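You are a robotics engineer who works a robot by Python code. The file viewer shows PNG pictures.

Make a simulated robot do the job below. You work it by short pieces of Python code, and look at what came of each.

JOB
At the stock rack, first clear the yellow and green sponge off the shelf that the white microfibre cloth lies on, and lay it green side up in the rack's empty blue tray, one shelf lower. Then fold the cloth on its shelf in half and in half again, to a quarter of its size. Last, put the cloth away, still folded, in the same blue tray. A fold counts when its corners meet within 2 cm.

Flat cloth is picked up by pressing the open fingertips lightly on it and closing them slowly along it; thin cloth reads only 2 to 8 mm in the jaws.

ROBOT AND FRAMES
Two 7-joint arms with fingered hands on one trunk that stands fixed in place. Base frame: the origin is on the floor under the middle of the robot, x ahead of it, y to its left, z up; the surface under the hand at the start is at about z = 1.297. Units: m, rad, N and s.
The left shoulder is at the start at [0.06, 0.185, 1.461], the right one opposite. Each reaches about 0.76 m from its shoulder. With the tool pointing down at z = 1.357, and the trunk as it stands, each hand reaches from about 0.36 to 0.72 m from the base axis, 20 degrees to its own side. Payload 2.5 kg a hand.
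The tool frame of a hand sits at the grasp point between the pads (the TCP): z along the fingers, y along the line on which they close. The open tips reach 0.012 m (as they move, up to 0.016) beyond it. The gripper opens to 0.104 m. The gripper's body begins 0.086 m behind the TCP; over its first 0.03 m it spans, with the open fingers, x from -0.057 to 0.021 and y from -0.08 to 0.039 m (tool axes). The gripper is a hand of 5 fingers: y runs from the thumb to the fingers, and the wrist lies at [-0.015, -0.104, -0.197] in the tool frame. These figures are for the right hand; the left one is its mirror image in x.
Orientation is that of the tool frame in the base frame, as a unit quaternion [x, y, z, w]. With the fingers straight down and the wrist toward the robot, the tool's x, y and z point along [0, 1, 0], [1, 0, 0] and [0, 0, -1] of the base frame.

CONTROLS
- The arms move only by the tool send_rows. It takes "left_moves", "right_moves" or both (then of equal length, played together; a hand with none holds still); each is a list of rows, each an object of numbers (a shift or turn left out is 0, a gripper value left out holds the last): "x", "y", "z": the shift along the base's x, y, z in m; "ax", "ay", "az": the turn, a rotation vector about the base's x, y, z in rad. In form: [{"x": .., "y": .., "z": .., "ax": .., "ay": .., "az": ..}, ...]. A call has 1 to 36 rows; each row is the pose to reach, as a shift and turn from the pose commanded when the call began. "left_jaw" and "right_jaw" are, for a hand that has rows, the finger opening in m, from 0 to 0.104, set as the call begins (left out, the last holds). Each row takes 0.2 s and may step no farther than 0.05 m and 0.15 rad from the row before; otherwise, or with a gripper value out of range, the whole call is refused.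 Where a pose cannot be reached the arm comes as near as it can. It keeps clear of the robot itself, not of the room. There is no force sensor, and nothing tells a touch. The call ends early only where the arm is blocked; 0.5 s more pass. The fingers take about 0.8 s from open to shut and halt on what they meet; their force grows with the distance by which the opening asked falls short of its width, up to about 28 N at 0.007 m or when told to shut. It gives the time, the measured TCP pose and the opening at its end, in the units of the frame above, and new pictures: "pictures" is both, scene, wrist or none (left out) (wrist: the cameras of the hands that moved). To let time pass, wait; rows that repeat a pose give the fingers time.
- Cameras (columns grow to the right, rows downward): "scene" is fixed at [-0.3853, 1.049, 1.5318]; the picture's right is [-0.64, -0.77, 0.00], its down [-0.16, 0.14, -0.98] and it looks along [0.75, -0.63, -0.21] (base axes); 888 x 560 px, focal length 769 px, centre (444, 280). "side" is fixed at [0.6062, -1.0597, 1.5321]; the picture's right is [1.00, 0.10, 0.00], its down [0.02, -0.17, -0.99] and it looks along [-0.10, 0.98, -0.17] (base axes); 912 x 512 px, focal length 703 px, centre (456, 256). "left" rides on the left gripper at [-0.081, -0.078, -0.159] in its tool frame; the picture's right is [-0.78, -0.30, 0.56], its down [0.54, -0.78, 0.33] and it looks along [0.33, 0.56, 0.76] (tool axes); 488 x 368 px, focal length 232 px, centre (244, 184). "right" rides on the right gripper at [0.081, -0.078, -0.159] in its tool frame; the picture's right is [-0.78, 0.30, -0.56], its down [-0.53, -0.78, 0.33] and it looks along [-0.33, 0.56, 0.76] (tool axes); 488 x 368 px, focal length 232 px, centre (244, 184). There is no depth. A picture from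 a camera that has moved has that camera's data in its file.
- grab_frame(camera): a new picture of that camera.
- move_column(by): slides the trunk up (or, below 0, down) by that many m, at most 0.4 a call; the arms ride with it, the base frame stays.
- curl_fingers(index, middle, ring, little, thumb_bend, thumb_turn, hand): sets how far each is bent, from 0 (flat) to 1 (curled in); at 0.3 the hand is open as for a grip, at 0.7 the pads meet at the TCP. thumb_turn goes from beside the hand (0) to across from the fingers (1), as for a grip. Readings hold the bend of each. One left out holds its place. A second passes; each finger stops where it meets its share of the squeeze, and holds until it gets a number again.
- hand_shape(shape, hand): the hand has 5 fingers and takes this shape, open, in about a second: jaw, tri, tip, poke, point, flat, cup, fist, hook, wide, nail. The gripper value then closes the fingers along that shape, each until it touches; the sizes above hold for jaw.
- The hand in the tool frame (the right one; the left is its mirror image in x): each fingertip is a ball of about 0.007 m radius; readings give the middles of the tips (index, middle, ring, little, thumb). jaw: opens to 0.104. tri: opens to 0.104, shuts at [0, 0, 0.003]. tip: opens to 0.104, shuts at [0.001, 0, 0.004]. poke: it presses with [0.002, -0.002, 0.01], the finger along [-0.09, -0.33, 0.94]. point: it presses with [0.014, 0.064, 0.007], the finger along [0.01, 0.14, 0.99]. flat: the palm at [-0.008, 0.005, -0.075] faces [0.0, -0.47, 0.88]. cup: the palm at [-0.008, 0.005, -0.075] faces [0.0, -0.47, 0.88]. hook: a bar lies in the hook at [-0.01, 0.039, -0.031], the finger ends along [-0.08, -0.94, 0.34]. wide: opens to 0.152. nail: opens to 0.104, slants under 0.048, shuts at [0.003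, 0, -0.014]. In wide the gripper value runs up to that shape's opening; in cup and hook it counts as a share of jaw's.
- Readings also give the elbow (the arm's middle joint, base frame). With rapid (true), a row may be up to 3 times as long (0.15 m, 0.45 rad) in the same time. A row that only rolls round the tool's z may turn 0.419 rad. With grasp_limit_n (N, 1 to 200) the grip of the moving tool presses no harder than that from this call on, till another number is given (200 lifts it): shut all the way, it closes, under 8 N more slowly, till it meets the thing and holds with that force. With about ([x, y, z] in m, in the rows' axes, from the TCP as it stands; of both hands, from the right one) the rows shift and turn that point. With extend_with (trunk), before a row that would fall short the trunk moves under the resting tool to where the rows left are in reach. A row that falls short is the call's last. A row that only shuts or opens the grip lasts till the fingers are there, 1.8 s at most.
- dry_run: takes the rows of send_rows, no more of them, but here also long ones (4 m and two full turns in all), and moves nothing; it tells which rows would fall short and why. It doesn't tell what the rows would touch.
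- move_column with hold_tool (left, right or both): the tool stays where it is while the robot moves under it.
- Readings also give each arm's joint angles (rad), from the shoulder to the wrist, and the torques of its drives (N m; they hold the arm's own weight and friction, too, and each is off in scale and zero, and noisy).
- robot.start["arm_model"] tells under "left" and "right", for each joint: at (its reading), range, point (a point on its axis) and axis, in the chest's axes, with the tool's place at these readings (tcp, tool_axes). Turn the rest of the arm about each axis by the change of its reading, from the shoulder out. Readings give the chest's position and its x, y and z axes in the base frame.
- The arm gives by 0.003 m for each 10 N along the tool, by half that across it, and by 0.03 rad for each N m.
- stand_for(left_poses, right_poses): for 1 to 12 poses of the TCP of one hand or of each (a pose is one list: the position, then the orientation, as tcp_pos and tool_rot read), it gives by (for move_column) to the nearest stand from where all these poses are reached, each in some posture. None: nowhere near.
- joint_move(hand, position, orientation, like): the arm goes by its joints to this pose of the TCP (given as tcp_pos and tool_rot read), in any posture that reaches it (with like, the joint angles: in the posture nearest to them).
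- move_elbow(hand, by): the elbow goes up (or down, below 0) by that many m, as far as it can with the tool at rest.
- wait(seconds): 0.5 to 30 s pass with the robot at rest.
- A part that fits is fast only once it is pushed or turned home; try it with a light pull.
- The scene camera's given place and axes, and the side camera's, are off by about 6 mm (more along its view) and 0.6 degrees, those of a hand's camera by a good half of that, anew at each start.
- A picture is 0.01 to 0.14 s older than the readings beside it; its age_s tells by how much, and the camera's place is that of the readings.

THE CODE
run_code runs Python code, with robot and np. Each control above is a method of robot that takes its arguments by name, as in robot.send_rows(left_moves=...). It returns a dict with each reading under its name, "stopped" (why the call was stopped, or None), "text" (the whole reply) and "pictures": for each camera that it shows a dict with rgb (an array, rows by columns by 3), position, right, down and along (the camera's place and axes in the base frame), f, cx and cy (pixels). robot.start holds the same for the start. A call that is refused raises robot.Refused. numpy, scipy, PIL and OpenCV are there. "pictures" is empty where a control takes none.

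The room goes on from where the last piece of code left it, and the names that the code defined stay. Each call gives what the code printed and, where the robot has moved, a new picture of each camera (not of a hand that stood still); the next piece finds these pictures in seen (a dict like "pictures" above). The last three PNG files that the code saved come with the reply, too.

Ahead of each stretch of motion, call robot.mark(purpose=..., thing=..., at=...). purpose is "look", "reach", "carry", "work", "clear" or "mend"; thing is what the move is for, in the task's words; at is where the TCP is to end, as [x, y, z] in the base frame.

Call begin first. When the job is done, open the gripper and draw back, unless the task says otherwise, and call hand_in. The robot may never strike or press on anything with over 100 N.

Request:
begin()

```text
The code runs in /workdir/runs/start0.
time: 0.0
left_tcp_pos: [0.3023, 0.3226, 1.4973]
left_tool_rot: [0.708, 0.707, 0.0, 0.001]
left_width: 0.1037
left_shape: jaw
left_bend: [0.3, 0.3, 0.3, 0.3, 0.3, 0.97]
left_fingertips: [[-0.0068, 0.0584, 0.0035], [0.0109, 0.0582, 0.004], [0.0294, 0.0604, 0.0001], [0.0429, 0.0569, -0.0198], [-0.0006, -0.0588, 0.0014]]
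left_joint angles: [0.712, 1.834, 0.168, 2.04, 1.913, -1.655, 0.497]
left_joint torques: [2.58, 5.36, 3.42, -2.18, -0.43, 0.57, 0.01]
left_elbow: [0.0267, 0.4444, 1.5288]
right_tcp_pos: [0.4413, -0.034, 1.4861]
right_tool_rot: [0.708, 0.707, 0.0, 0.001]
right_width: 0.1035
right_shape: jaw
right_bend: [0.3, 0.3, 0.3, 0.3, 0.3, 0.97]
right_fingertips: [[0.0063, 0.0579, 0.0032], [-0.0103, 0.0593, 0.0039], [-0.0272, 0.0585, 0.0001], [-0.0419, 0.0571, -0.019], [-0.0002, -0.0585, 0.0019]]
right_joint angles: [2.166, 0.457, -1.466, 1.695, -1.606, 1.658, -1.908]
right_joint torques: [9.52, 0.26, 3.07, -1.69, -0.86, -0.34, 0.01]
right_elbow: [0.2664, -0.2865, 1.6044]
trunk travel left (down, up): [-0.856, 0.084]
chest position: [0.0002, -0.0002, 1.4615]
chest axes: [[1.0, 0.0, 0.0], [0.0, 1.0, 0.0], [0.0, 0.0, 1.0]]
at 0 s; pictures: scene, right, left, side
```

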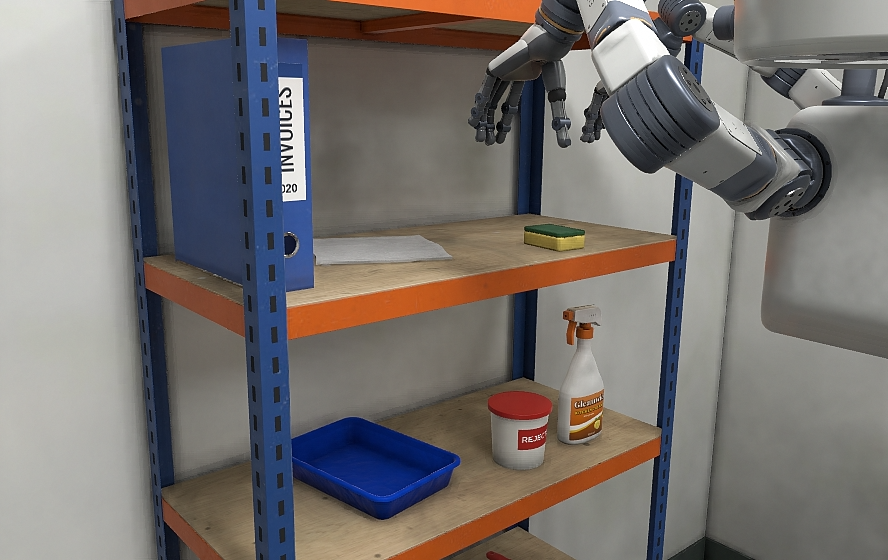

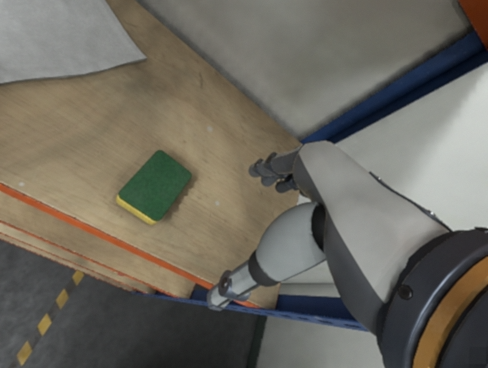

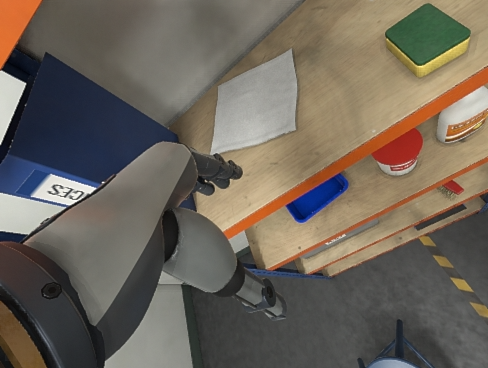

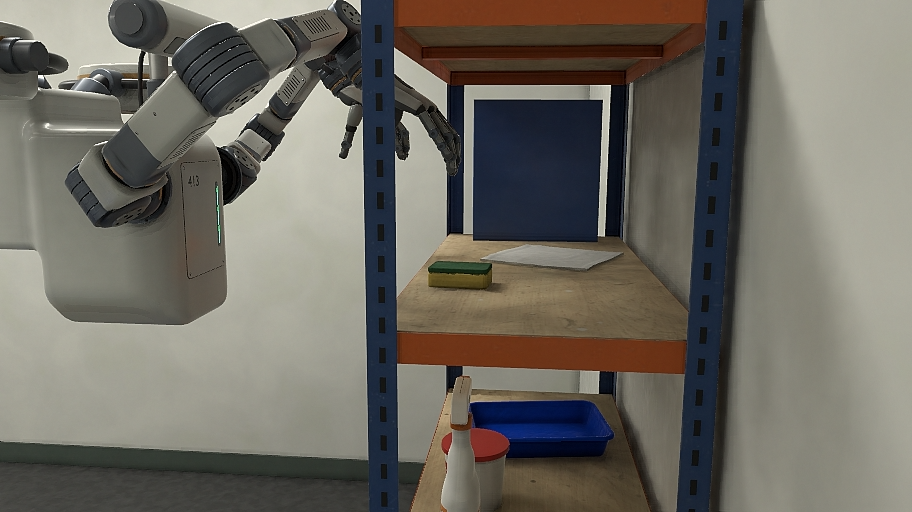

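```python
import numpy as np, cv2, json
from PIL import Image
from scipy.spatial.transform import Rotation as R
S=robot.start
print(S.keys())
P0=S['pictures']
for k,v in P0.items():
    print(k,{a:(np.round(b,4).tolist() if a!='rgb' else b.shape) for a,b in v.items() if not isinstance(b,str)})
print(json.dumps(S['arm_model'],default=lambda o:np.array(o).tolist()))
def ray(c,u,v):
    d=np.array(c['along'])+np.array(c['right'])*(u-c['cx'])/c['f']+np.array(c['down'])*(v-c['cy'])/c['f']
    return np.array(c['position'],float),d/np.linalg.norm(d)
def onz(c,u,v,z):
    o,d=ray(c,u,v); return o+d*(z-o[2])/d[2]
def proj(c,p):
    q=np.array(p,float)-np.array(c['position']); a=q@np.array(c['along'])
    return np.array([c['cx']+c['f']*(q@np.array(c['right']))/a,c['cy']+c['f']*(q@np.array(c['down']))/a]).T
def tri(*obs):
    A=np.zeros((3,3));b=np.zeros(3);L=[]
    for c,u,v in obs:
        o,d=ray(c,u,v);M=np.eye(3)-np.outer(d,d);A+=M;b+=M@o;L.append((o,M))
    p=np.linalg.solve(A,b)
    return np.round(p,4),[round(float(np.linalg.norm(M@(p-o))),4) for o,M in L]
def crop(c,box,s,name,grid=True):
    x0,y0,x1,y1=box
    im=np.ascontiguousarray(np.array(c['rgb'])[y0:y1,x0:x1])
    im=cv2.resize(im,None,fx=s,fy=s,interpolation=cv2.INTER_CUBIC)
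    if grid:
        st=10 if s>=5 else 20
        for x in range((x0//st+1)*st,x1,st):
            X=int((x-x0+.5)*s);cv2.line(im,(X,0),(X,8),(255,255,0),1);cv2.putText(im,str(x),(X-12,20),0,0.4,(255,255,0),1)
        for y in range((y0//st+1)*st,y1,st):
            Y=int((y-y0+.5)*s);cv2.line(im,(0,Y),(8,Y),(255,255,0),1);cv2.putText(im,str(y),(10,Y+4),0,0.4,(255,255,0),1)
    Image.fromarray(im).save(name)
crop(P0['scene'],(280,190,700,330),3,'a.png')
crop(P0['side'],(390,220,700,350),4,'b.png')
crop(P0['scene'],(260,290,680,540),3,'c.png')
```

```text
dict_keys(['stopped', 'text', 'time', 'left_tcp_pos', 'left_tool_rot', 'left_width', 'left_shape', 'left_bend', 'left_fingertips', 'left_joint angles', 'left_joint torques', 'left_elbow', 'right_tcp_pos', 'right_tool_rot', 'right_width', 'right_shape', 'right_bend', 'right_fingertips', 'right_joint angles', 'right_joint torques', 'right_elbow', 'trunk travel left (down, up)', 'chest position', 'chest axes', 'pictures', 'arm_model'])
scene {'position': [-0.3853, 1.049, 1.5318], 'right': [-0.6427, -0.7661, 0.0], 'down': [-0.1635, 0.1372, -0.9769], 'along': [0.7484, -0.6279, -0.2135], 'f': 768.7, 'cx': 444.0, 'cy': 280.0, 'age_s': 0.041, 'rgb': (560, 888, 3)}
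right {'position': [0.3614, 0.0479, 1.6445], 'right': [0.2963, -0.7768, 0.5557], 'down': [-0.7762, -0.5348, -0.3337], 'along': [0.5564, -0.3325, -0.7614], 'f': 232.2, 'cx': 244.0, 'cy': 184.0, 'age_s': 0.023, 'rgb': (368, 488, 3)}
left {'position': [0.2234, 0.2417, 1.6551], 'right': [-0.2981, -0.7752, -0.557], 'down': [-0.7759, 0.5367, -0.3316], 'along': [0.556, 0.3333, -0.7615], 'f': 232.2, 'cx': 244.0, 'cy': 184.0, 'age_s': 0.038, 'rgb': (368, 488, 3)}
side {'position': [0.6062, -1.0597, 1.5321], 'right': [0.9952, 0.0974, 0.0], 'down': [0.0163, -0.167, -0.9858], 'along': [-0.0961, 0.9811, -0.1678], 'f': 703.4, 'cx': 456.0, 'cy': 256.0, 'age_s': 0.038, 'rgb': (512, 912, 3)}
{"left": {"at": [0.71175, 1.83364, 0.16825, 2.04046, 1.91218, -1.6551, 0.49724], "range": [[-1.15192, 2.96706], [-0.40143, 2.56563], [-2.56563, 2.56563], [0.03491, 2.51327], [-2.86234, 2.86234], [-2.00713, 2.00713], [-3.00197, 3.00197]], "point": [[0.06, 0.1262, 0.0], [0.06, 0.185, 0.0], [0.0462, 0.2632, 0.0159], [0.027, 0.4449, 0.0684], [0.0837, 0.4221, 0.1283], [0.1983, 0.338, 0.2334], [0.2314, 0.338, 0.1895]], "axis": [[0.0, -1.0, 0.0], [0.7572, 0.0, 0.6532], [0.1697, -0.9657, -0.1967], [0.7486, 0.2561, -0.6115], [-0.6483, 0.4759, -0.5944], [-0.3814, -0.8786, -0.2874], [-0.602, 0.0001, 0.7985]], "slides": [false, false, false, false, false, false, false], "tcp": [0.3028, 0.323, 0.0362], "tool_axes": [[0.0005, 1.0, 0.0003], [1.0, -0.0005, 0.0002], [0.0002, 0.0003, -1.0]]}, "right": {"at": [2.16595, 0.45728, -1.46643, 1.69471, -1.60605, 1.65771, -1.90799], "range": [[-1.15192, 2.96706], [-0.40143, 2.56563], [-2.56563, 2.56563], [0.03491, 2.51327], [-2.86234, 2.86234], [-2.00713, 2.00713], [-3.00197, 3.00197]], "point": [[0.06, -0.1262, 0.0], [0.06, -0.185, 0.0], [0.1202, -0.2208, 0.0407], [0.2667, -0.2864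, 0.1425], [0.2997, -0.2147, 0.1755], [0.3371, -0.0485, 0.2229], [0.3702, -0.0485, 0.1789]], "axis": [[0.0, -1.0, 0.0], [0.5606, 0.0, -0.8281], [0.743, -0.4415, 0.503], [-0.5956, -0.0935, 0.7978], [0.211, 0.9401, 0.2677], [-0.7536, 0.3309, -0.568], [0.6019, 0.0, -0.7986]], "slides": [false, false, false, false, false, false, false], "tcp": [0.4415, -0.0335, 0.0256], "tool_axes": [[0.0001, 1.0, 0.0001], [1.0, -0.0001, 0.0001], [0.0001, 0.0001, -1.0]]}}
at 0 s; pictures: a.png, b.png, c.png
```

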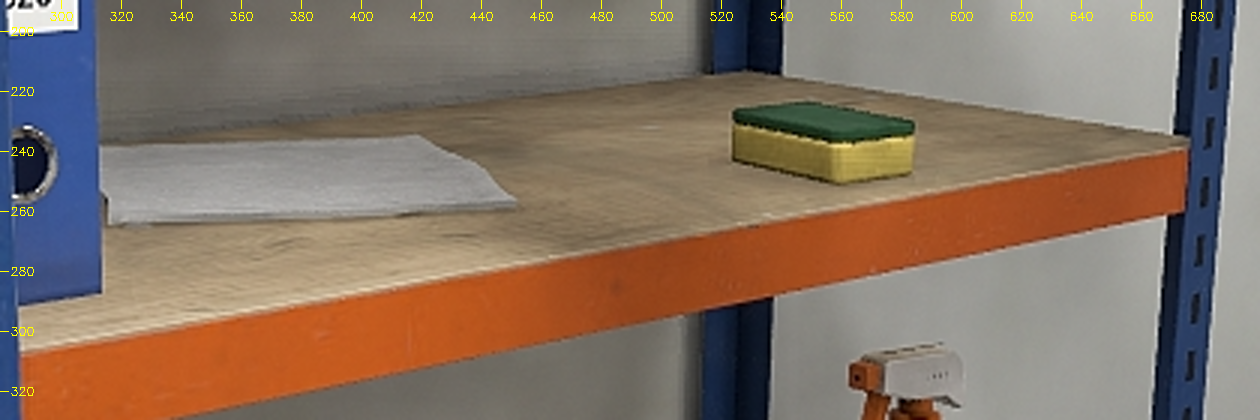

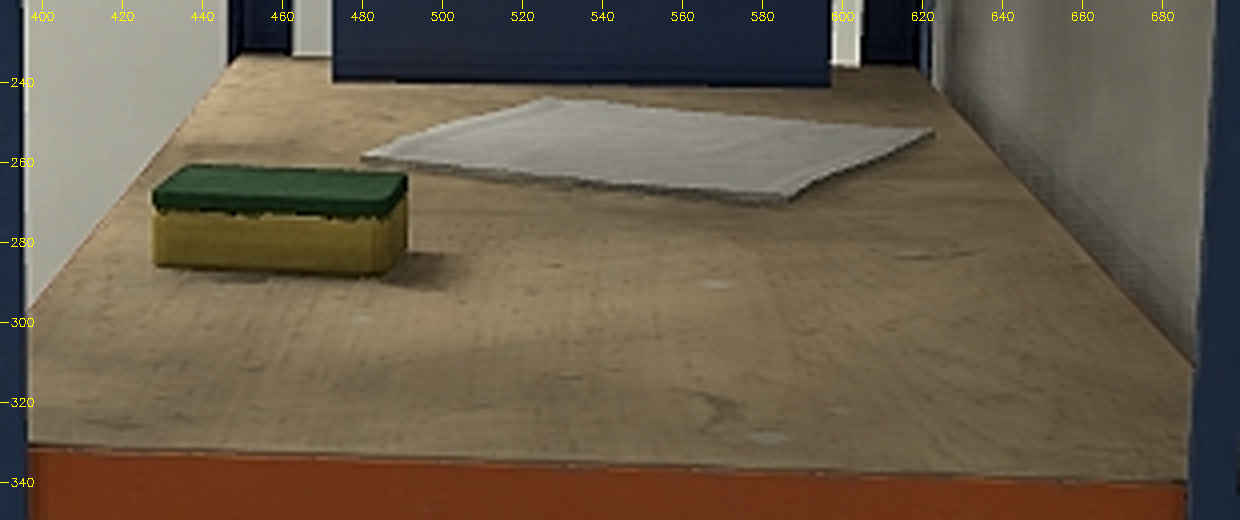

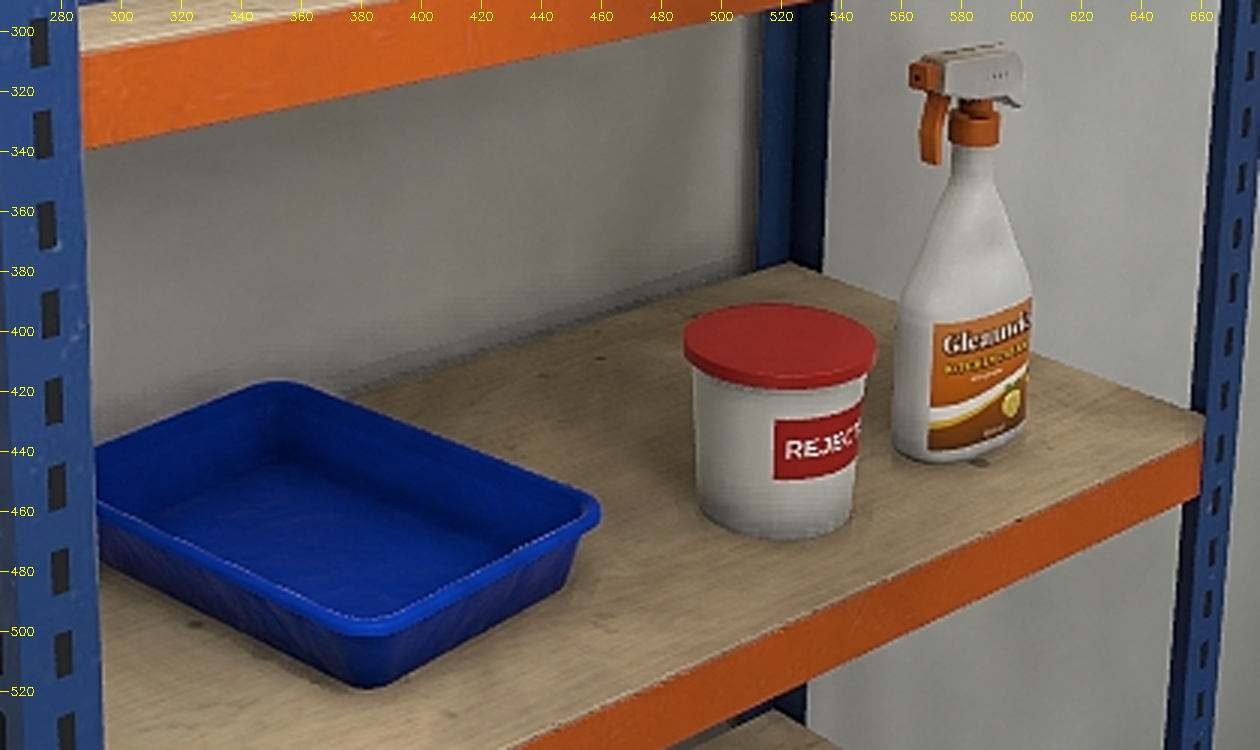

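```python
crop(P0['left'],(180,0,488,240),4,'a.png')
crop(P0['right'],(0,0,320,320),3,'b.png')
crop(P0['side'],(390,340,720,512),4,'c.png')
```

```text
at 0 s; pictures: a.png, b.png, c.png
```

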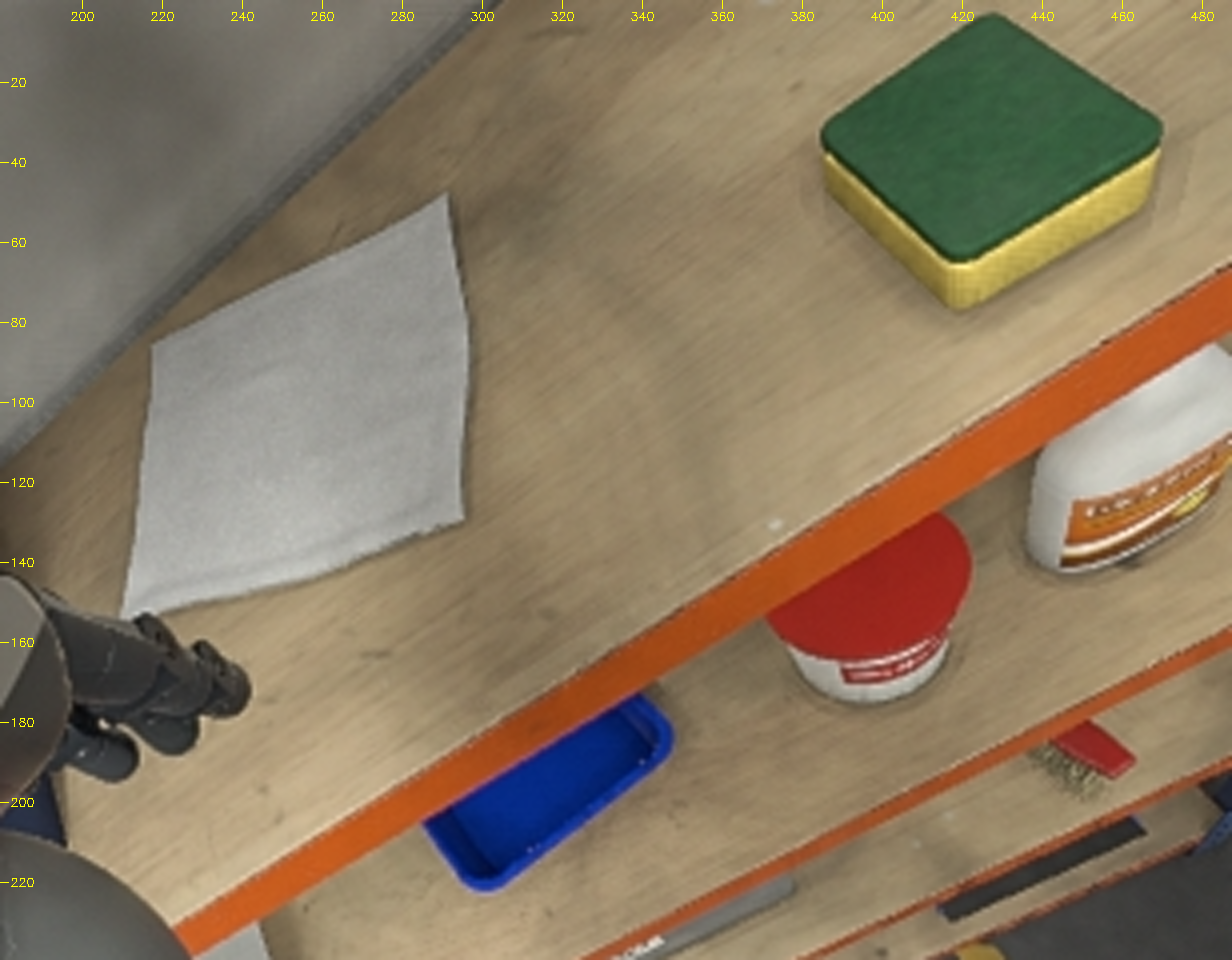

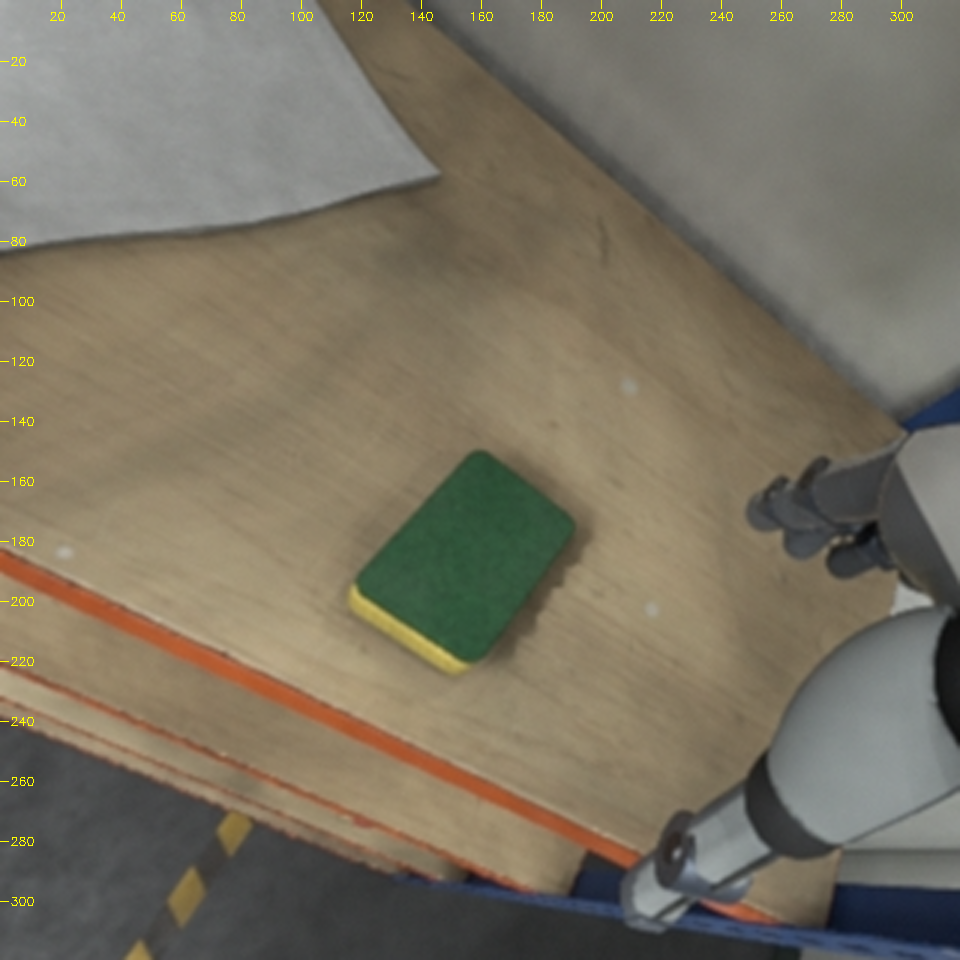

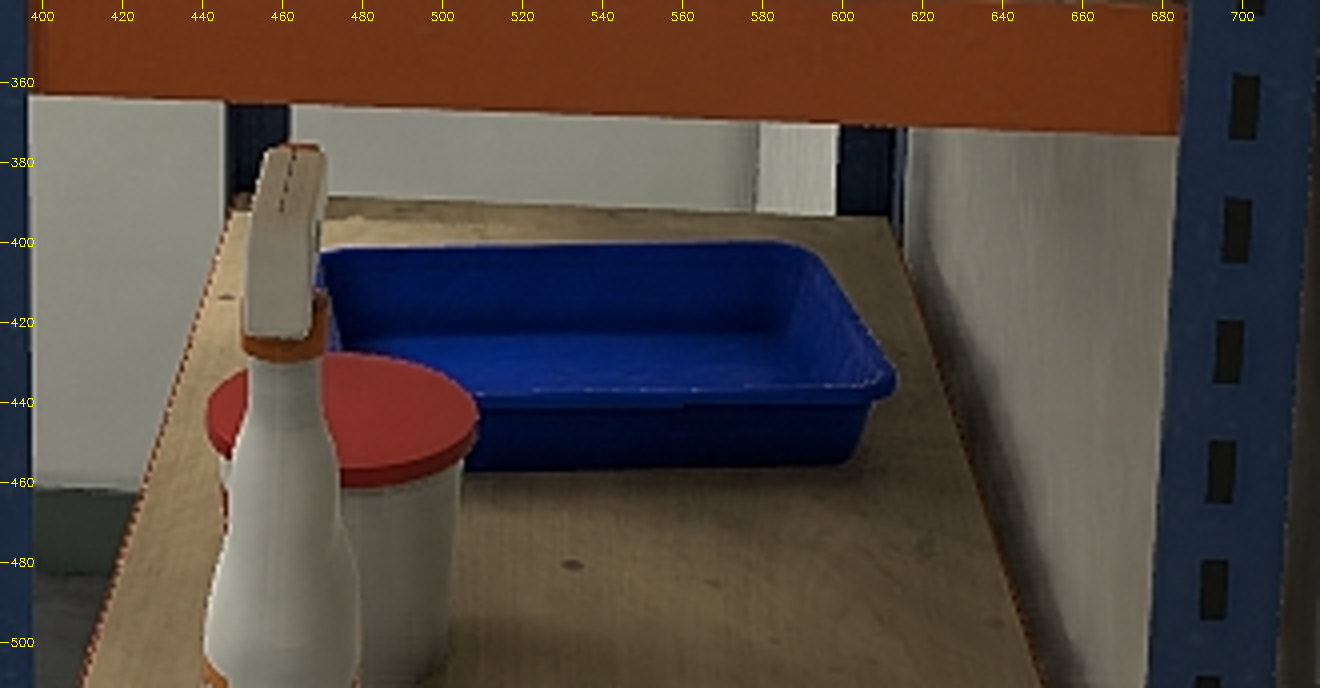

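```python
sc,sd,cl,cr=P0['scene'],P0['side'],P0['left'],P0['right']
print('A',tri((cl,291.3,47.3),(cr,146.5,57.5),(sd,586.5,269),(sc,419.5,234.5)))
print('B',tri((cl,295.5,129),(sd,479.5,258.3),(sc,452,257.5)))
print('C',tri((cl,209.3,154),(sd,524.5,243.7),(sc,316,264)))
print('D',tri((cl,217.3,85.5),(sd,623,252)))
for n,(u,v) in dict(A=(291.3,47.3),B=(295.5,129),C=(209.3,154),D=(217.3,85.5)).items(): print(n,onz(cl,u,v,1.30))
print('spot',tri((cl,373,130.3),(cr,21.3,183.3)))
print('sponge top')
print('near-left',tri((cl,419,65.5),(cr,116.5,194.5),(sc,558,236),(sd,435,260.5)))
print('near-right',tri((cl,472,32),(cr,157,222),(sc,586,230),(sd,426,269)))
print('far-left',tri((cl,383,33),(cr,159,148),(sc,523,226),(sd,492,262)))
print('far-right',tri((cl,427,1),(cr,193,174),(sc,550,223),(sd,486,271)))
z=1.297
print('front edge',[np.round(onz(sc,u,v,z),3) for u,v in [(287,308),(480,274),(675,238)]],[np.round(onz(sd,u,v,z),3) for u,v in [(396,296),(448,234)]],[np.round(onz(cl,u,v,z),3) for u,v in [(224,229),(487,66)]],[np.round(onz(cr,u,v,z),3) for u,v in [(0,182),(210,284)]])
print('back edge',[np.round(onz(sd,u,v,z),3) for u,v in [(688,311),(619,236)]],[np.round(onz(cl,u,v,z),3) for u,v in [(180,123),(306,0)]])
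print('right end',[np.round(onz(sd,u,v,z),3) for u,v in [(397,331),(686,340)]])
print('binder',[np.round(onz(sd,u,v,z),3) for u,v in [(472.5,240),(597,241)]],[np.round(onz(sc,u,v,z),3) for u,v in [(313,287),(175,260)]])
print('tray far-right rim',tri((sc,352,417),(sd,613,436)))
print('tray near-right rim',tri((sc,461,459),(cl,349,184)))
print('tray near-left rim',tri((sc,383,500),(cl,300,223)))
print('lid',tri((sc,520,404),(sd,475,442),(cl,397,143)))
print('lower shelf far right corner',[np.round(onz(sc,524,377,zz),3) for zz in (0.88,0.9,0.92,0.94)],onz(sc,529,213,z))
print('lower shelf front',[np.round(onz(sc,660,434,zz),3) for zz in (0.88,0.9,0.92,0.94)])
```

```text
A (array([0.7198, 0.1709, 1.3044]), [0.0037, 0.0036, 0.0044, 0.0095])
B (array([0.5234, 0.2613, 1.3026]), [0.0062, 0.0016, 0.0073])
C (array([0.6118, 0.4576, 1.3036]), [0.0052, 0.005, 0.007])
D (array([0.8049, 0.3649, 1.3025]), [0.0004, 0.0004])
A [0.72075879 0.16826315 1.3       ]
B [0.52001646 0.25677673 1.3       ]
C [0.6150339  0.45395148 1.3       ]
D [0.80977382 0.36591666 1.3       ]
spot (array([0.4354, 0.1608, 1.2883]), [0.0018, 0.0018])
sponge top
near-left (array([0.4647, 0.0728, 1.328 ]), [0.0055, 0.0047, 0.0097, 0.0048])
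near-right (array([0.4581, 0.0105, 1.3299]), [0.0046, 0.0024, 0.0089, 0.0043])
far-left (array([0.5569, 0.064 , 1.3305]), [0.0058, 0.0042, 0.0091, 0.0022])
far-right (array([5.5130e-01, 1.0000e-04, 1.3303e+00]), [0.0045, 0.0024, 0.0089, 0.0033])
front edge [array([0.438, 0.609, 1.297]), array([0.435, 0.291, 1.297]), array([ 0.442, -0.22 ,  1.297])] [array([ 0.417, -0.048,  1.297]), array([0.421, 0.631, 1.297])] [array([0.422, 0.474, 1.297]), array([0.418, 0.013, 1.297])] [array([0.427, 0.174, 1.297]), array([ 0.424, -0.11 ,  1.297])]
back edge [array([ 0.83 , -0.099,  1.297]), array([0.832, 0.637, 1.297])] [array([0.802, 0.521, 1.297]), array([0.827, 0.076, 1.297])]
right end [array([ 0.453, -0.237,  1.297]), array([ 0.797, -0.242,  1.297])]
binder [array([0.488, 0.537, 1.297]), array([0.771, 0.549, 1.297])] [array([0.519, 0.525, 1.297]), array([0.835, 0.595, 1.297])]
tray far-right rim (array([0.7929, 0.2868, 0.95  ]), [0.0078, 0.0078])
tray near-right rim (array([0.5253, 0.2354, 0.9478]), [0.0094, 0.0094])
tray near-left rim (array([0.4933, 0.4234, 0.9487]), [0.0087, 0.0087])
lid (array([0.5296, 0.0851, 1.0102]), [0.0119, 0.0024, 0.0101])
lower shelf far right corner [array([ 0.894, -0.287,  0.88 ]), array([ 0.855, -0.246,  0.9  ]), array([ 0.815, -0.205,  0.92 ]), array([ 0.776, -0.164,  0.94 ])] [ 0.87983156 -0.2764766   1.297     ]
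lower shelf front [array([ 0.467, -0.25 ,  0.88 ]), array([ 0.441, -0.21 ,  0.9  ]), array([ 0.415, -0.171,  0.92 ]), array([ 0.388, -0.131,  0.94 ])]
at 0 s; pictures: none, as the robot has not moved
```

```python
from scipy.optimize import least_squares
def adj(c,p):
    Rm=R.from_rotvec(p[3:]).as_matrix()
    d=dict(c); d['position']=np.array(c['position'])+p[:3]
    for k in('right','down','along'): d[k]=Rm@np.array(c[k])
    return d
obs={
'A':dict(left=(291.3,47.3),right=(146.5,57.5),side=(586.5,269),scene=(419.5,234.5)),
'B':dict(left=(295.5,129),side=(479.5,258.3),scene=(452,257.5)),
'C':dict(left=(209.3,154),side=(524.5,243.7),scene=(316,264)),
'D':dict(left=(217.3,85.5),side=(623,252)),
'spot':dict(left=(373,130.3),right=(21.3,183.3)),
'spot2':dict(right=(209.3,128),side=(568,290.3)),
'spot3':dict(right=(217,202.3),side=(479.5,299)),
's1':dict(left=(419,65.5),right=(116.5,194.5),scene=(558,236),side=(435,260.5)),
's2':dict(left=(472,32),right=(157,222),scene=(586,230),side=(426,269)),
's3':dict(left=(383,33),right=(159,148),scene=(523,226),side=(492,262)),
's4':dict(left=(427,1),right=(193,174),scene=(550,223),side=(486,271)),
'lid':dict(scene=(520,403),side=(475,441.5)),
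'nozzle':dict(scene=(567,310),side=(463,375.5)),
}
names=['scene','side','left','right'];keys=list(obs)
X0=np.array([tri(*[(P0[c],*uv) for c,uv in obs[k].items()])[0] for k in keys])
def res(x):
    cams={n:adj(P0[n],x[6*i:6*i+6]) for i,n in enumerate(names)}
    X=x[24:].reshape(-1,3);r=[]
    for k,p in zip(keys,X):
        w=1.0 if k[0]!='s' or k.startswith('spot') else 0.6
        if k in('lid','nozzle'): w=0.4
        for c,uv in obs[k].items(): r+=list((proj(cams[c],p)-uv)*w/0.7)
        if k.startswith('spot'): r.append((p[2]-1.297)/0.002)
    for i,n in enumerate(names):
        s=1 if i<2 else .55
        r+=list(x[6*i:6*i+3]/(0.005*s))+list(x[6*i+3:6*i+6]/(0.008*s))
    return np.array(r)
sol=least_squares(res,np.r_[np.zeros(24),X0.ravel()])
print(sol.cost,np.round(sol.x[:24].reshape(4,6),4))
for k,p in zip(keys,sol.x[24:].reshape(-1,3)): print(k,np.round(p,4))
CORR={n:sol.x[6*i:6*i+6] for i,n in enumerate(names)}
sc,sd,cl,cr=[adj(P0[n],CORR[n]) for n in names]
def onx(c,u,v,x):
    o,d=ray(c,u,v); return o+d*(x-o[0])/d[0]
def ony(c,u,v,y):
    o,d=ray(c,u,v); return o+d*(y-o[1])/d[1]
print('front edge',[np.round(onz(sc,u,v,z),3) for u,v in [(287,308),(480,274),(675,238)]],[np.round(onz(sd,u,v,z),3) for u,v in [(396,296),(448,234)]],[np.round(onz(cl,u,v,z),3) for u,v in [(224,229),(487,66)]],[np.round(onz(cr,u,v,z),3) for u,v in [(0,182),(210,284)]])
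crop(P0['scene'],(100,0,720,120),2,'a.png')
crop(P0['side'],(340,0,760,140),3,'b.png')
```

```text
11.141361306092195 [[-0.0017 -0.0021  0.0006  0.0019  0.0047 -0.0049]
 [-0.0009 -0.0006 -0.001  -0.0008 -0.0088 -0.0024]
 [ 0.0028 -0.     -0.0001 -0.0013 -0.0007  0.0022]
 [-0.002   0.0009  0.0016  0.0007  0.0012 -0.0002]]
A [0.72   0.169  1.3025]
B [0.5253 0.257  1.2995]
C [0.6135 0.4536 1.3011]
D [0.8099 0.3662 1.3016]
spot [0.4332 0.1612 1.2958]
spot2 [0.6783 0.0091 1.2971]
spot3 [ 0.547  -0.0672  1.2973]
s1 [0.4652 0.0703 1.3248]
s2 [0.4585 0.0077 1.3265]
s3 [0.5575 0.062  1.3276]
s4 [ 0.5521 -0.0027  1.3271]
lid [0.5328 0.0854 1.0071]
nozzle [ 0.5208 -0.0237  1.1655]
front edge [array([0.42 , 0.611, 1.297]), array([0.413, 0.3  , 1.297]), array([ 0.414, -0.196,  1.297])] [array([ 0.423, -0.063,  1.297]), array([0.429, 0.603, 1.297])] [array([0.424, 0.474, 1.297]), array([0.422, 0.013, 1.297])] [array([0.424, 0.176, 1.297]), array([ 0.422, -0.11 ,  1.297])]
at 0 s; pictures: a.png, b.png
```

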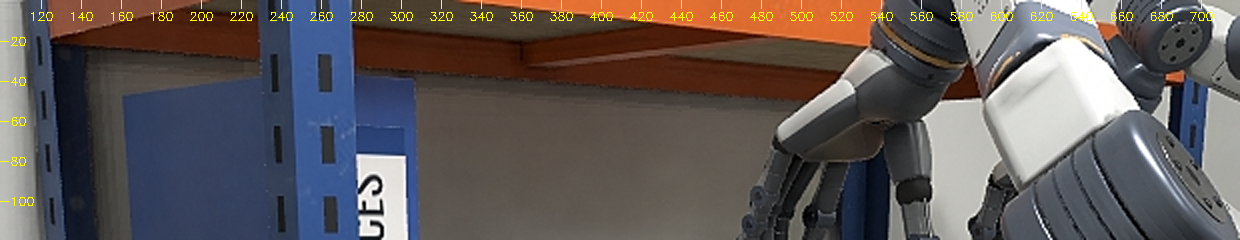

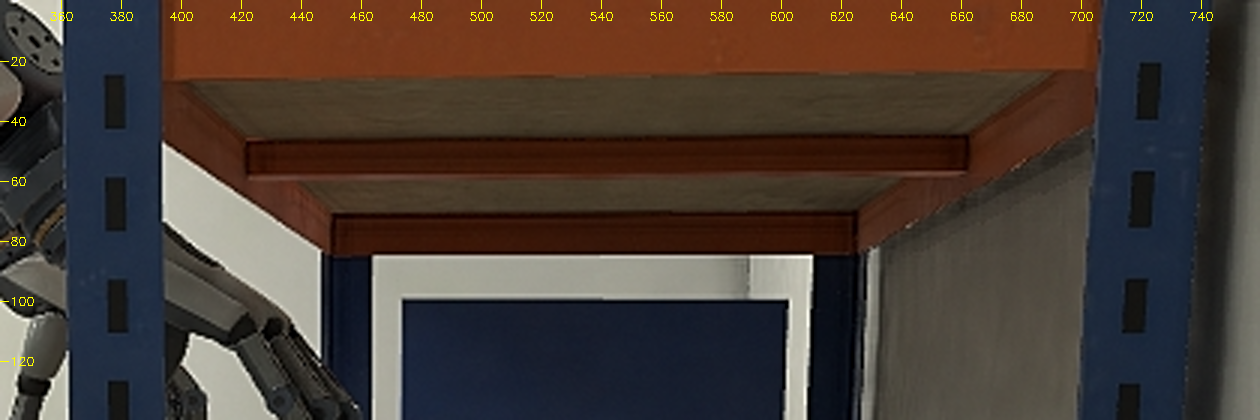

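```python
r3=lambda a:np.round(a,3)
print('upper beam underside',r3(onx(sc,535,23,0.42)),r3(onx(sc,440,10,0.42)),r3(onx(sd,394,47,0.42)),r3(onx(sd,447,83,0.42)))
print('mid beam underside',r3(onx(sc,288,339,0.42)),r3(onx(sc,674,260,0.42)))
print('low shelf front top',r3(onx(sc,660,435,0.42)),r3(onx(sc,431,539,0.42)),r3(onx(sd,410,511,0.422)),r3(onx(sd,447,392,0.422)))
print('right end beam', r3(ony(sd,397,331,-0.25)),r3(ony(sd,397,363,-0.25)),r3(ony(sd,397,26,-0.25)))
print('post left front',r3(onx(sc,287,308,0.42)),r3(onx(sc,259,308,0.42)),' right',r3(onx(sc,676,238,0.42)),r3(onx(sc,690,238,0.42)))
print('tray far-right rim',tri((sc,352,417),(sd,613,436)))
print('tray near-right rim',tri((sc,461,459),(cl,349,184)))
print('tray near-left rim',tri((sc,383,500),(cl,300,223)))
print('binder',[np.round(onz(sd,u,v,z),3) for u,v in [(472.5,240),(597,241)]],[np.round(onz(sc,u,v,z),3) for u,v in [(313,287),(175,260)]])
def plan(c,z,xr=(0.38,0.88),yr=(-0.1,0.65),res=0.001,grid=0.05):
    xs=np.arange(xr[1],xr[0],-res);ys=np.arange(yr[1],yr[0],-res)
    Y,X=np.meshgrid(ys,xs);Pp=np.stack([X,Y,np.full_like(X,z)],-1).reshape(-1,3)
    uv=proj(c,Pp).astype(np.float32)
    a=(Pp-np.array(c['position']))@np.array(c['along']); uv[a<=0.01]=-1
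    im=cv2.remap(np.array(c['rgb']),uv[:,0].reshape(X.shape),uv[:,1].reshape(X.shape),cv2.INTER_CUBIC)
    ov=im.copy()
    for x in np.arange(np.ceil(xr[0]/grid)*grid,xr[1],grid):
        r=int(round((xr[1]-x)/res));cv2.line(ov,(0,r),(im.shape[1],r),(255,255,0),1)
    for y in np.arange(np.ceil(yr[0]/grid)*grid,yr[1],grid):
        q=int(round((yr[1]-y)/res));cv2.line(ov,(q,0),(q,im.shape[0]),(255,255,0),1)
    im=cv2.addWeighted(im,.7,ov,.3,0)
    for x in np.arange(np.ceil(xr[0]/grid)*grid,xr[1],grid):
        r=int(round((xr[1]-x)/res));cv2.putText(im,'%.2f'%x,(2,r-2),0,0.4,(255,255,0),1)
    for y in np.arange(np.ceil(yr[0]/grid)*grid,yr[1],grid):
        q=int(round((yr[1]-y)/res));cv2.putText(im,'%.2f'%y,(q+2,12),0,0.4,(255,255,0),1)
    return im
Image.fromarray(plan(cl,1.301,res=0.0007)).save('a.png')
Image.fromarray(np.hstack([plan(sc,0.947,yr=(0,0.6)),plan(sd,0.947,yr=(0,0.6))])).save('b.png')
Image.fromarray(np.hstack([plan(cl,1.327,xr=(0.4,0.62),yr=(-0.07,0.15),res=0.0004),plan(cr,1.327,xr=(0.4,0.62),yr=(-0.07,0.15),res=0.0004)])).save('c.png')
```

```text
upper beam underside [0.42  0.19  1.653] [0.42  0.37  1.657] [ 0.42  -0.048  1.652] [0.42  0.644 1.653]
mid beam underside [0.42  0.611 1.258] [ 0.42  -0.207  1.253]
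low shelf front top [ 0.42 -0.2   0.9 ] [0.42  0.387 0.901] [0.422 0.069 0.88 ] [0.422 0.673 0.873]
right end beam [ 0.458 -0.25   1.298] [ 0.458 -0.25   1.257] [ 0.46  -0.25   1.651]
post left front [0.42  0.611 1.297] [0.42  0.647 1.303]  right [ 0.42  -0.209  1.295] [ 0.42  -0.257  1.29 ]
tray far-right rim (array([0.7955, 0.2778, 0.9462]), [0.0004, 0.0004])
tray near-right rim (array([0.5254, 0.2309, 0.9423]), [0.0027, 0.0027])
tray near-left rim (array([0.4927, 0.4198, 0.9447]), [0.0027, 0.0027])
binder [array([0.495, 0.514, 1.297]), array([0.776, 0.542, 1.297])] [array([0.496, 0.529, 1.297]), array([0.8  , 0.599, 1.297])]
at 0 s; pictures: a.png, b.png, c.png
```

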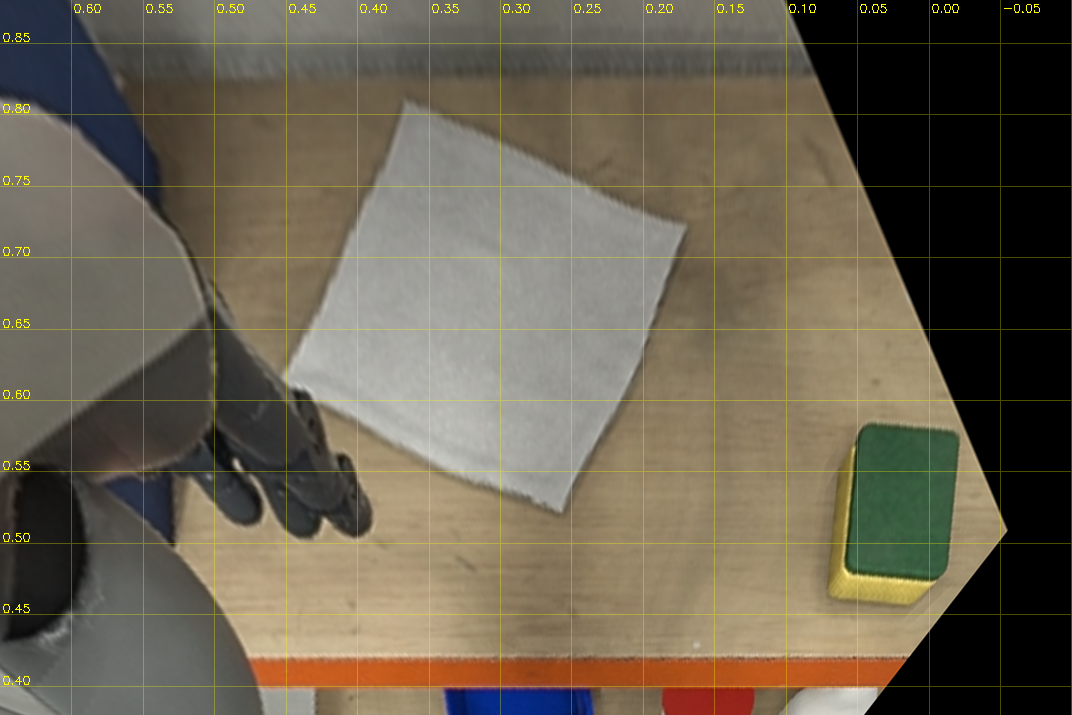

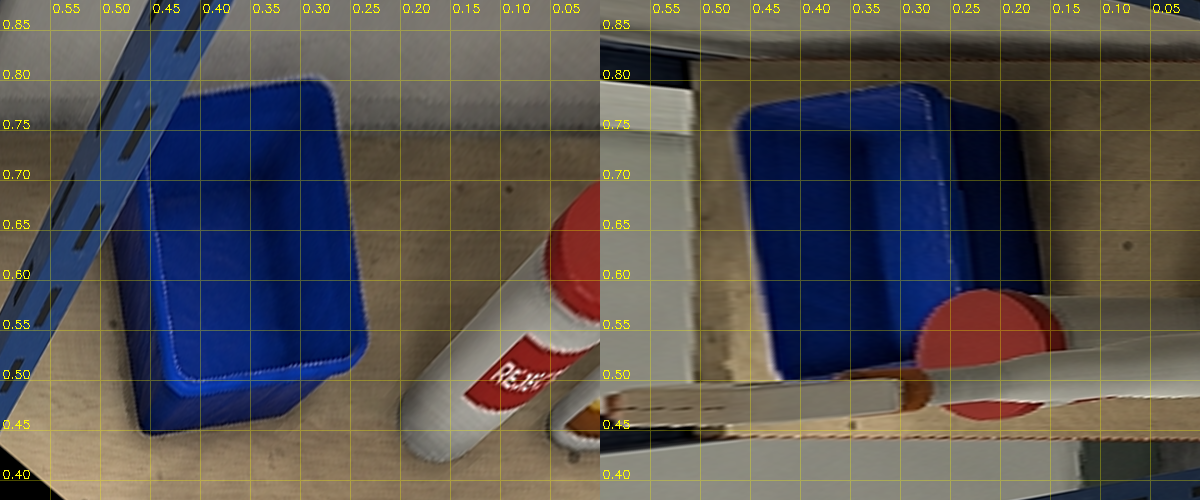

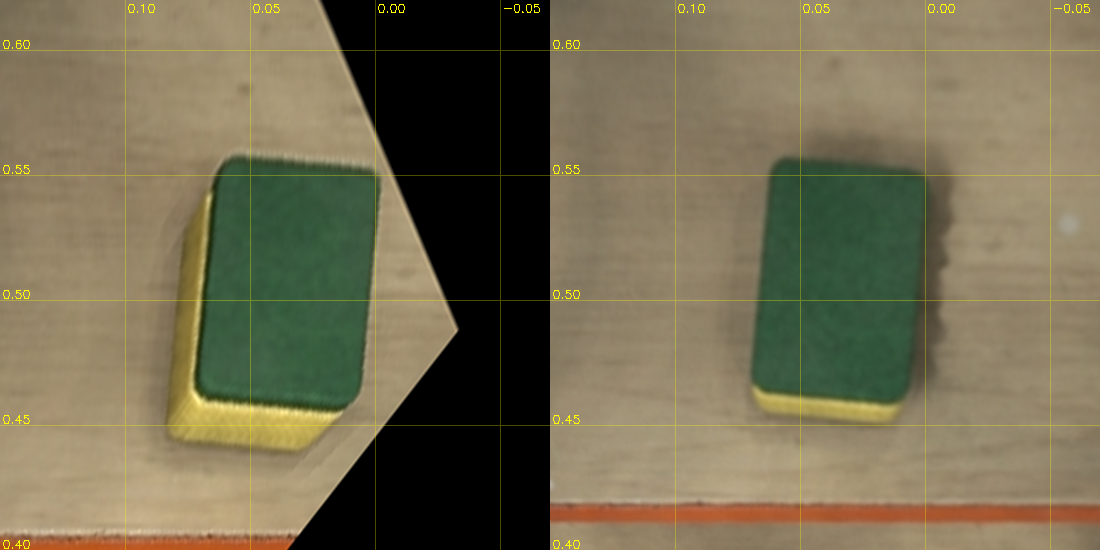

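```python
from scipy.interpolate import PchipInterpolator, CubicSpline
from scipy.spatial.transform import Slerp
AM=S['arm_model']
def fk(hand,q,chest=np.array([0,0,1.4615])):
    m=AM[hand];Rm=np.eye(3);t=np.zeros(3);pts=[]
    for i in range(7):
        p=np.array(m['point'][i]);a=np.array(m['axis'][i],float);a/=np.linalg.norm(a)
        pts.append(Rm@p+t+chest)
        Ri=R.from_rotvec(a*(q[i]-m['at'][i])).as_matrix()
        t=Rm@(p-Ri@p)+t;Rm=Rm@Ri
    T=np.array(m['tool_axes']).T
    return Rm@np.array(m['tcp'])+t+chest,R.from_matrix(Rm@T),np.array(pts)
def ik(hand,p,rot,q0,chest=np.array([0,0,1.4615])):
    rg=np.array(AM[hand]['range']);q0=np.clip(q0,rg[:,0]+1e-3,rg[:,1]-1e-3)
    def f(q):
        a,b,_=fk(hand,q,chest)
        return np.r_[(a-p)*10,(b*rot.inv()).as_rotvec()*2,(q-q0)*0.01]
    s=least_squares(f,q0,bounds=(rg[:,0],rg[:,1]))
    a,b,pts=fk(hand,s.x,chest)
    return s.x,np.linalg.norm(a-p),pts
R0=R.from_matrix(np.array([[0,1,0],[1,0,0],[0,0,-1.]]).T)
def ori(yaw=0,pitch=0,roll=0):
    # yaw about base z; pitch>0: fingers point forward (thumb lower); roll about the closing line (>0: body leans to the right)
    return R.from_euler('z',yaw,degrees=True)*R.from_euler('y',-pitch,degrees=True)*R.from_euler('x',roll,degrees=True)*R0
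last=S
CMD={h:(np.array(S[h+'_tcp_pos'],float),R.from_quat(S[h+'_tool_rot'])) for h in('left','right')}
def path(hand,wps,v=0.035,w=0.12,n=None,ease=True):
    """smooth path through waypoints [(pos,rot)], from the commanded pose; returns poses"""
    p0,r0=CMD[hand]
    Ps=np.array([p0]+[np.array(a,float) for a,b in wps]);Rs=[r0]+[b for a,b in wps]
    d=[max(np.linalg.norm(Ps[i+1]-Ps[i])/v,(Rs[i+1]*Rs[i].inv()).magnitude()/w,1e-3) for i in range(len(wps))]
    s=np.r_[0,np.cumsum(d)]
    fp=PchipInterpolator(s,Ps);fr=Slerp(s,R.concatenate(Rs))
    if n is None: n=max(1,int(np.ceil(s[-1]+(2 if ease else 0))))
    if ease and n>3:
        wt=np.ones(n);wt[0]=.45;wt[1]=.85;wt[-1]=.35;wt[-2]=.7
    else: wt=np.ones(n)
    ss=np.cumsum(wt)/wt.sum()*s[-1];ss=np.minimum(ss,s[-1])
    return [(fp(x),fr(x)) for x in ss]
def rows(hand,poses):
    p0,r0=CMD[hand];out=[]
    for p,r in poses:
        a=(r*r0.inv()).as_rotvec();d=p-p0
        out.append(dict(x=float(d[0]),y=float(d[1]),z=float(d[2]),ax=float(a[0]),ay=float(a[1]),az=float(a[2])))
    return out
def show(r,hands=('left',)):
    print('t',r['time'],'stopped',r.get('stopped'),'chest',r.get('chest position'))
    for h in hands:
        print(h,'tcp',r[h+'_tcp_pos'],'cmd',np.round(CMD[h][0],4),'roterr',np.round((R.from_quat(r[h+'_tool_rot'])*CMD[h][1].inv()).as_rotvec(),3),'w',r[h+'_width'],'elbow',r[h+'_elbow'])
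        print('  q',r[h+'_joint angles'],'tau',r[h+'_joint torques'])
def go(L=None,Rr=None,**kw):
    global last
    if L: kw['left_moves']=rows('left',L)
    if Rr: kw['right_moves']=rows('right',Rr)
    r=robot.send_rows(**kw);last=r
    if L: CMD['left']=L[-1]
    if Rr: CMD['right']=Rr[-1]
    show(r,[h for h,x in(('left',L),('right',Rr)) if x])
    if r['stopped']: print(r['text'])
    return r
def dry(L=None,Rr=None):
    kw={}
    if L: kw['left_moves']=rows('left',L)
    if Rr: kw['right_moves']=rows('right',Rr)
    r=robot.dry_run(**kw);print(r['text']);return r
def sim(hand,poses,q=None,chest=None,every=1):
    q=np.array(last[hand+'_joint angles']) if q is None else q
    chest=np.array(last['chest position']) if chest is None else chest
    for i,(p,r) in enumerate(poses):
        q,e,pts=ik(hand,p,r,q,chest)
        cam=p+r.apply([-0.081 if hand=='left' else 0.081,-0.078,-0.159])
        if i%every==0 or i==len(poses)-1: print(i,'tcp',r3(p),'wr',r3(pts[5]),'el',r3(pts[3]),'cam',r3(cam),'q',np.round(q,2),'e %.3f'%e)
    return q
print(r3(ori(0,20).apply([0,0,1])),r3(ori(0,0,20).apply([0,0,-1])))
SP=np.array([0.509,0.034,1.312])
Lp=path('left',[((0.36,0.20,1.41),ori(-35,5)),((0.46,0.075,1.378),ori(-78,10)),((0.509,0.036,1.368),ori(-95,10))])
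Rp=path('right',[((0.35,-0.13,1.47),ori(5,0)),((0.28,-0.22,1.44),ori(10,0))],n=10)
Rp+= [Rp[-1]]*(len(Lp)-len(Rp))
sim('left',Lp);sim('right',Rp[:10],every=2)
r=dry(Lp,Rp);print(r.keys())
```

```text
[ 0.342  0.    -0.94 ] [ 0.    -0.342  0.94 ]
0 tcp [0.306 0.311 1.488] wr [0.201 0.333 1.684] el [0.034 0.448 1.52 ] cam [0.223 0.235 1.646] q [ 0.73  1.79  0.15  2.08  1.9  -1.64  0.5 ] e 0.000
1 tcp [0.315 0.291 1.47 ] wr [0.209 0.323 1.665] el [0.047 0.452 1.506] cam [0.222 0.224 1.628] q [ 0.73  1.72  0.13  2.15  1.88 -1.59  0.48] e 0.000
2 tcp [0.325 0.267 1.451] wr [0.221 0.312 1.644] el [0.056 0.453 1.499] cam [0.223 0.212 1.607] q [ 0.67  1.68  0.12  2.21  1.87 -1.5   0.44] e 0.000
3 tcp [0.336 0.244 1.434] wr [0.235 0.302 1.625] el [0.057 0.452 1.508] cam [0.226 0.202 1.589] q [ 0.52  1.72  0.16  2.24  1.89 -1.34  0.37] e 0.000
4 tcp [0.348 0.221 1.42 ] wr [0.251 0.292 1.609] el [0.059 0.447 1.528] cam [0.231 0.193 1.573] q [ 0.32  1.79  0.23  2.25  1.93 -1.15  0.27] e 0.000
5 tcp [0.36 0.2  1.41] wr [0.269 0.282 1.597] el [0.068 0.441 1.55 ] cam [0.239 0.186 1.562] q [ 0.13  1.87  0.32  2.24  1.99 -0.99  0.15] e 0.000
6 tcp [0.373 0.179 1.403] wr [0.291 0.273 1.589] el [0.086 0.432 1.568] cam [0.25  0.181 1.554] q [-0.07  1.95  0.42  2.19  2.08 -0.86 -0.  ] e 0.000
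7 tcp [0.387 0.159 1.397] wr [0.316 0.264 1.581] el [0.109 0.423 1.581] cam [0.264 0.177 1.547] q [-0.26  2.03  0.53  2.13  2.19 -0.78 -0.17] e 0.000
8 tcp [0.402 0.139 1.392] wr [0.342 0.254 1.575] el [0.136 0.413 1.586] cam [0.281 0.173 1.541] q [-0.43  2.09  0.65  2.04  2.3  -0.75 -0.35] e 0.000
9 tcp [0.418 0.12  1.388] wr [0.37  0.243 1.568] el [0.164 0.401 1.587] cam [0.3   0.169 1.535] q [-0.6   2.16  0.77  1.94  2.41 -0.75 -0.52] e 0.000
10 tcp [0.435 0.101 1.384] wr [0.4   0.231 1.563] el [0.192 0.388 1.583] cam [0.322 0.165 1.53 ] q [-0.76  2.24  0.88  1.82  2.51 -0.78 -0.7 ] e 0.000
11 tcp [0.451 0.083 1.38 ] wr [0.43  0.219 1.557] el [0.22  0.371 1.576] cam [0.346 0.162 1.524] q [-0.89  2.32  0.97  1.68  2.59 -0.84 -0.86] e 0.000
12 tcp [0.469 0.067 1.376] wr [0.463 0.205 1.552] el [0.247 0.35  1.567] cam [0.373 0.158 1.519] q [-1.01  2.42  1.06  1.51  2.66 -0.94 -1.01] e 0.000
13 tcp [0.488 0.051 1.372] wr [0.498 0.189 1.548] el [0.274 0.321 1.557] cam [0.403 0.153 1.515] q [-1.12  2.55  1.12  1.3   2.71 -1.07 -1.15] e 0.000
14 tcp [0.502 0.041 1.369] wr [0.505 0.186 1.543] el [0.279 0.317 1.55 ] cam [0.426 0.149 1.512] q [-1.15  2.57  1.15  1.26  2.72 -1.09 -1.22] e 0.009
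15 tcp [0.509 0.036 1.368] wr [0.505 0.186 1.541] el [0.28  0.317 1.55 ] cam [0.437 0.147 1.511] q [-1.15  2.57  1.14  1.26  2.73 -1.08 -1.27] e 0.016
0 tcp [ 0.431 -0.043  1.485] wr [ 0.327 -0.059  1.682] el [ 0.262 -0.298  1.602] cam [0.353 0.037 1.644] q [ 2.17  0.5  -1.46  1.76 -1.59  1.67 -1.9 ] e 0.000
2 tcp [ 0.392 -0.083  1.48 ] wr [ 0.289 -0.103  1.677] el [ 0.237 -0.344  1.591] cam [ 0.311 -0.006  1.639] q [ 2.19  0.7  -1.41  1.98 -1.53  1.69 -1.89] e 0.000
4 tcp [ 0.353 -0.127  1.471] wr [ 0.25  -0.151  1.668] el [ 0.202 -0.388  1.571] cam [ 0.268 -0.053  1.63 ] q [ 2.2   0.92 -1.35  2.17 -1.44  1.7  -1.94] e 0.000
6 tcp [ 0.315 -0.172  1.458] wr [ 0.214 -0.201  1.655] el [ 0.155 -0.427  1.539] cam [ 0.228 -0.102  1.617] q [ 2.21  1.17 -1.29  2.32 -1.34  1.71 -2.07] e 0.000
8 tcp [ 0.286 -0.212  1.443] wr [ 0.185 -0.244  1.641] el [ 0.103 -0.449  1.503] cam [ 0.195 -0.145  1.602] q [ 2.22  1.42 -1.25  2.41 -1.26  1.71 -2.24] e 0.000
9 tcp [ 0.28 -0.22  1.44] wr [ 0.18  -0.253  1.637] el [ 0.092 -0.452  1.494] cam [ 0.189 -0.154  1.599] q [ 2.22  1.47 -1.24  2.43 -1.25  1.71 -2.29] e 0.000
left hand would fall short: row 15, 16 (row 15: joint 1, 2 at its end (1 is at the shoulder); short by 0.013 m and 0.052 rad; another posture of the arm reaches the last pose; with extend_with the robot looks for a place from which the rows are in reach)
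left fingertips at the last pose, as now bent (base frame): [[0.499, -0.021, 1.375], [0.515, -0.023, 1.374], [0.532, -0.025, 1.378], [0.548, -0.02, 1.396], [0.515, 0.094, 1.355]]
right fingertips at the last pose, as now bent (base frame): [[0.336, -0.203, 1.437], [0.34, -0.22, 1.436], [0.343, -0.237, 1.44], [0.344, -0.252, 1.459], [0.222, -0.23, 1.438]]
dict_keys(['stopped', 'text', 'left hand would fall short', 'left fingertips at the last pose, as now bent (base frame)', 'right fingertips at the last pose, as now bent (base frame)', 'pictures'])
at 0 s; pictures: scene, side
```

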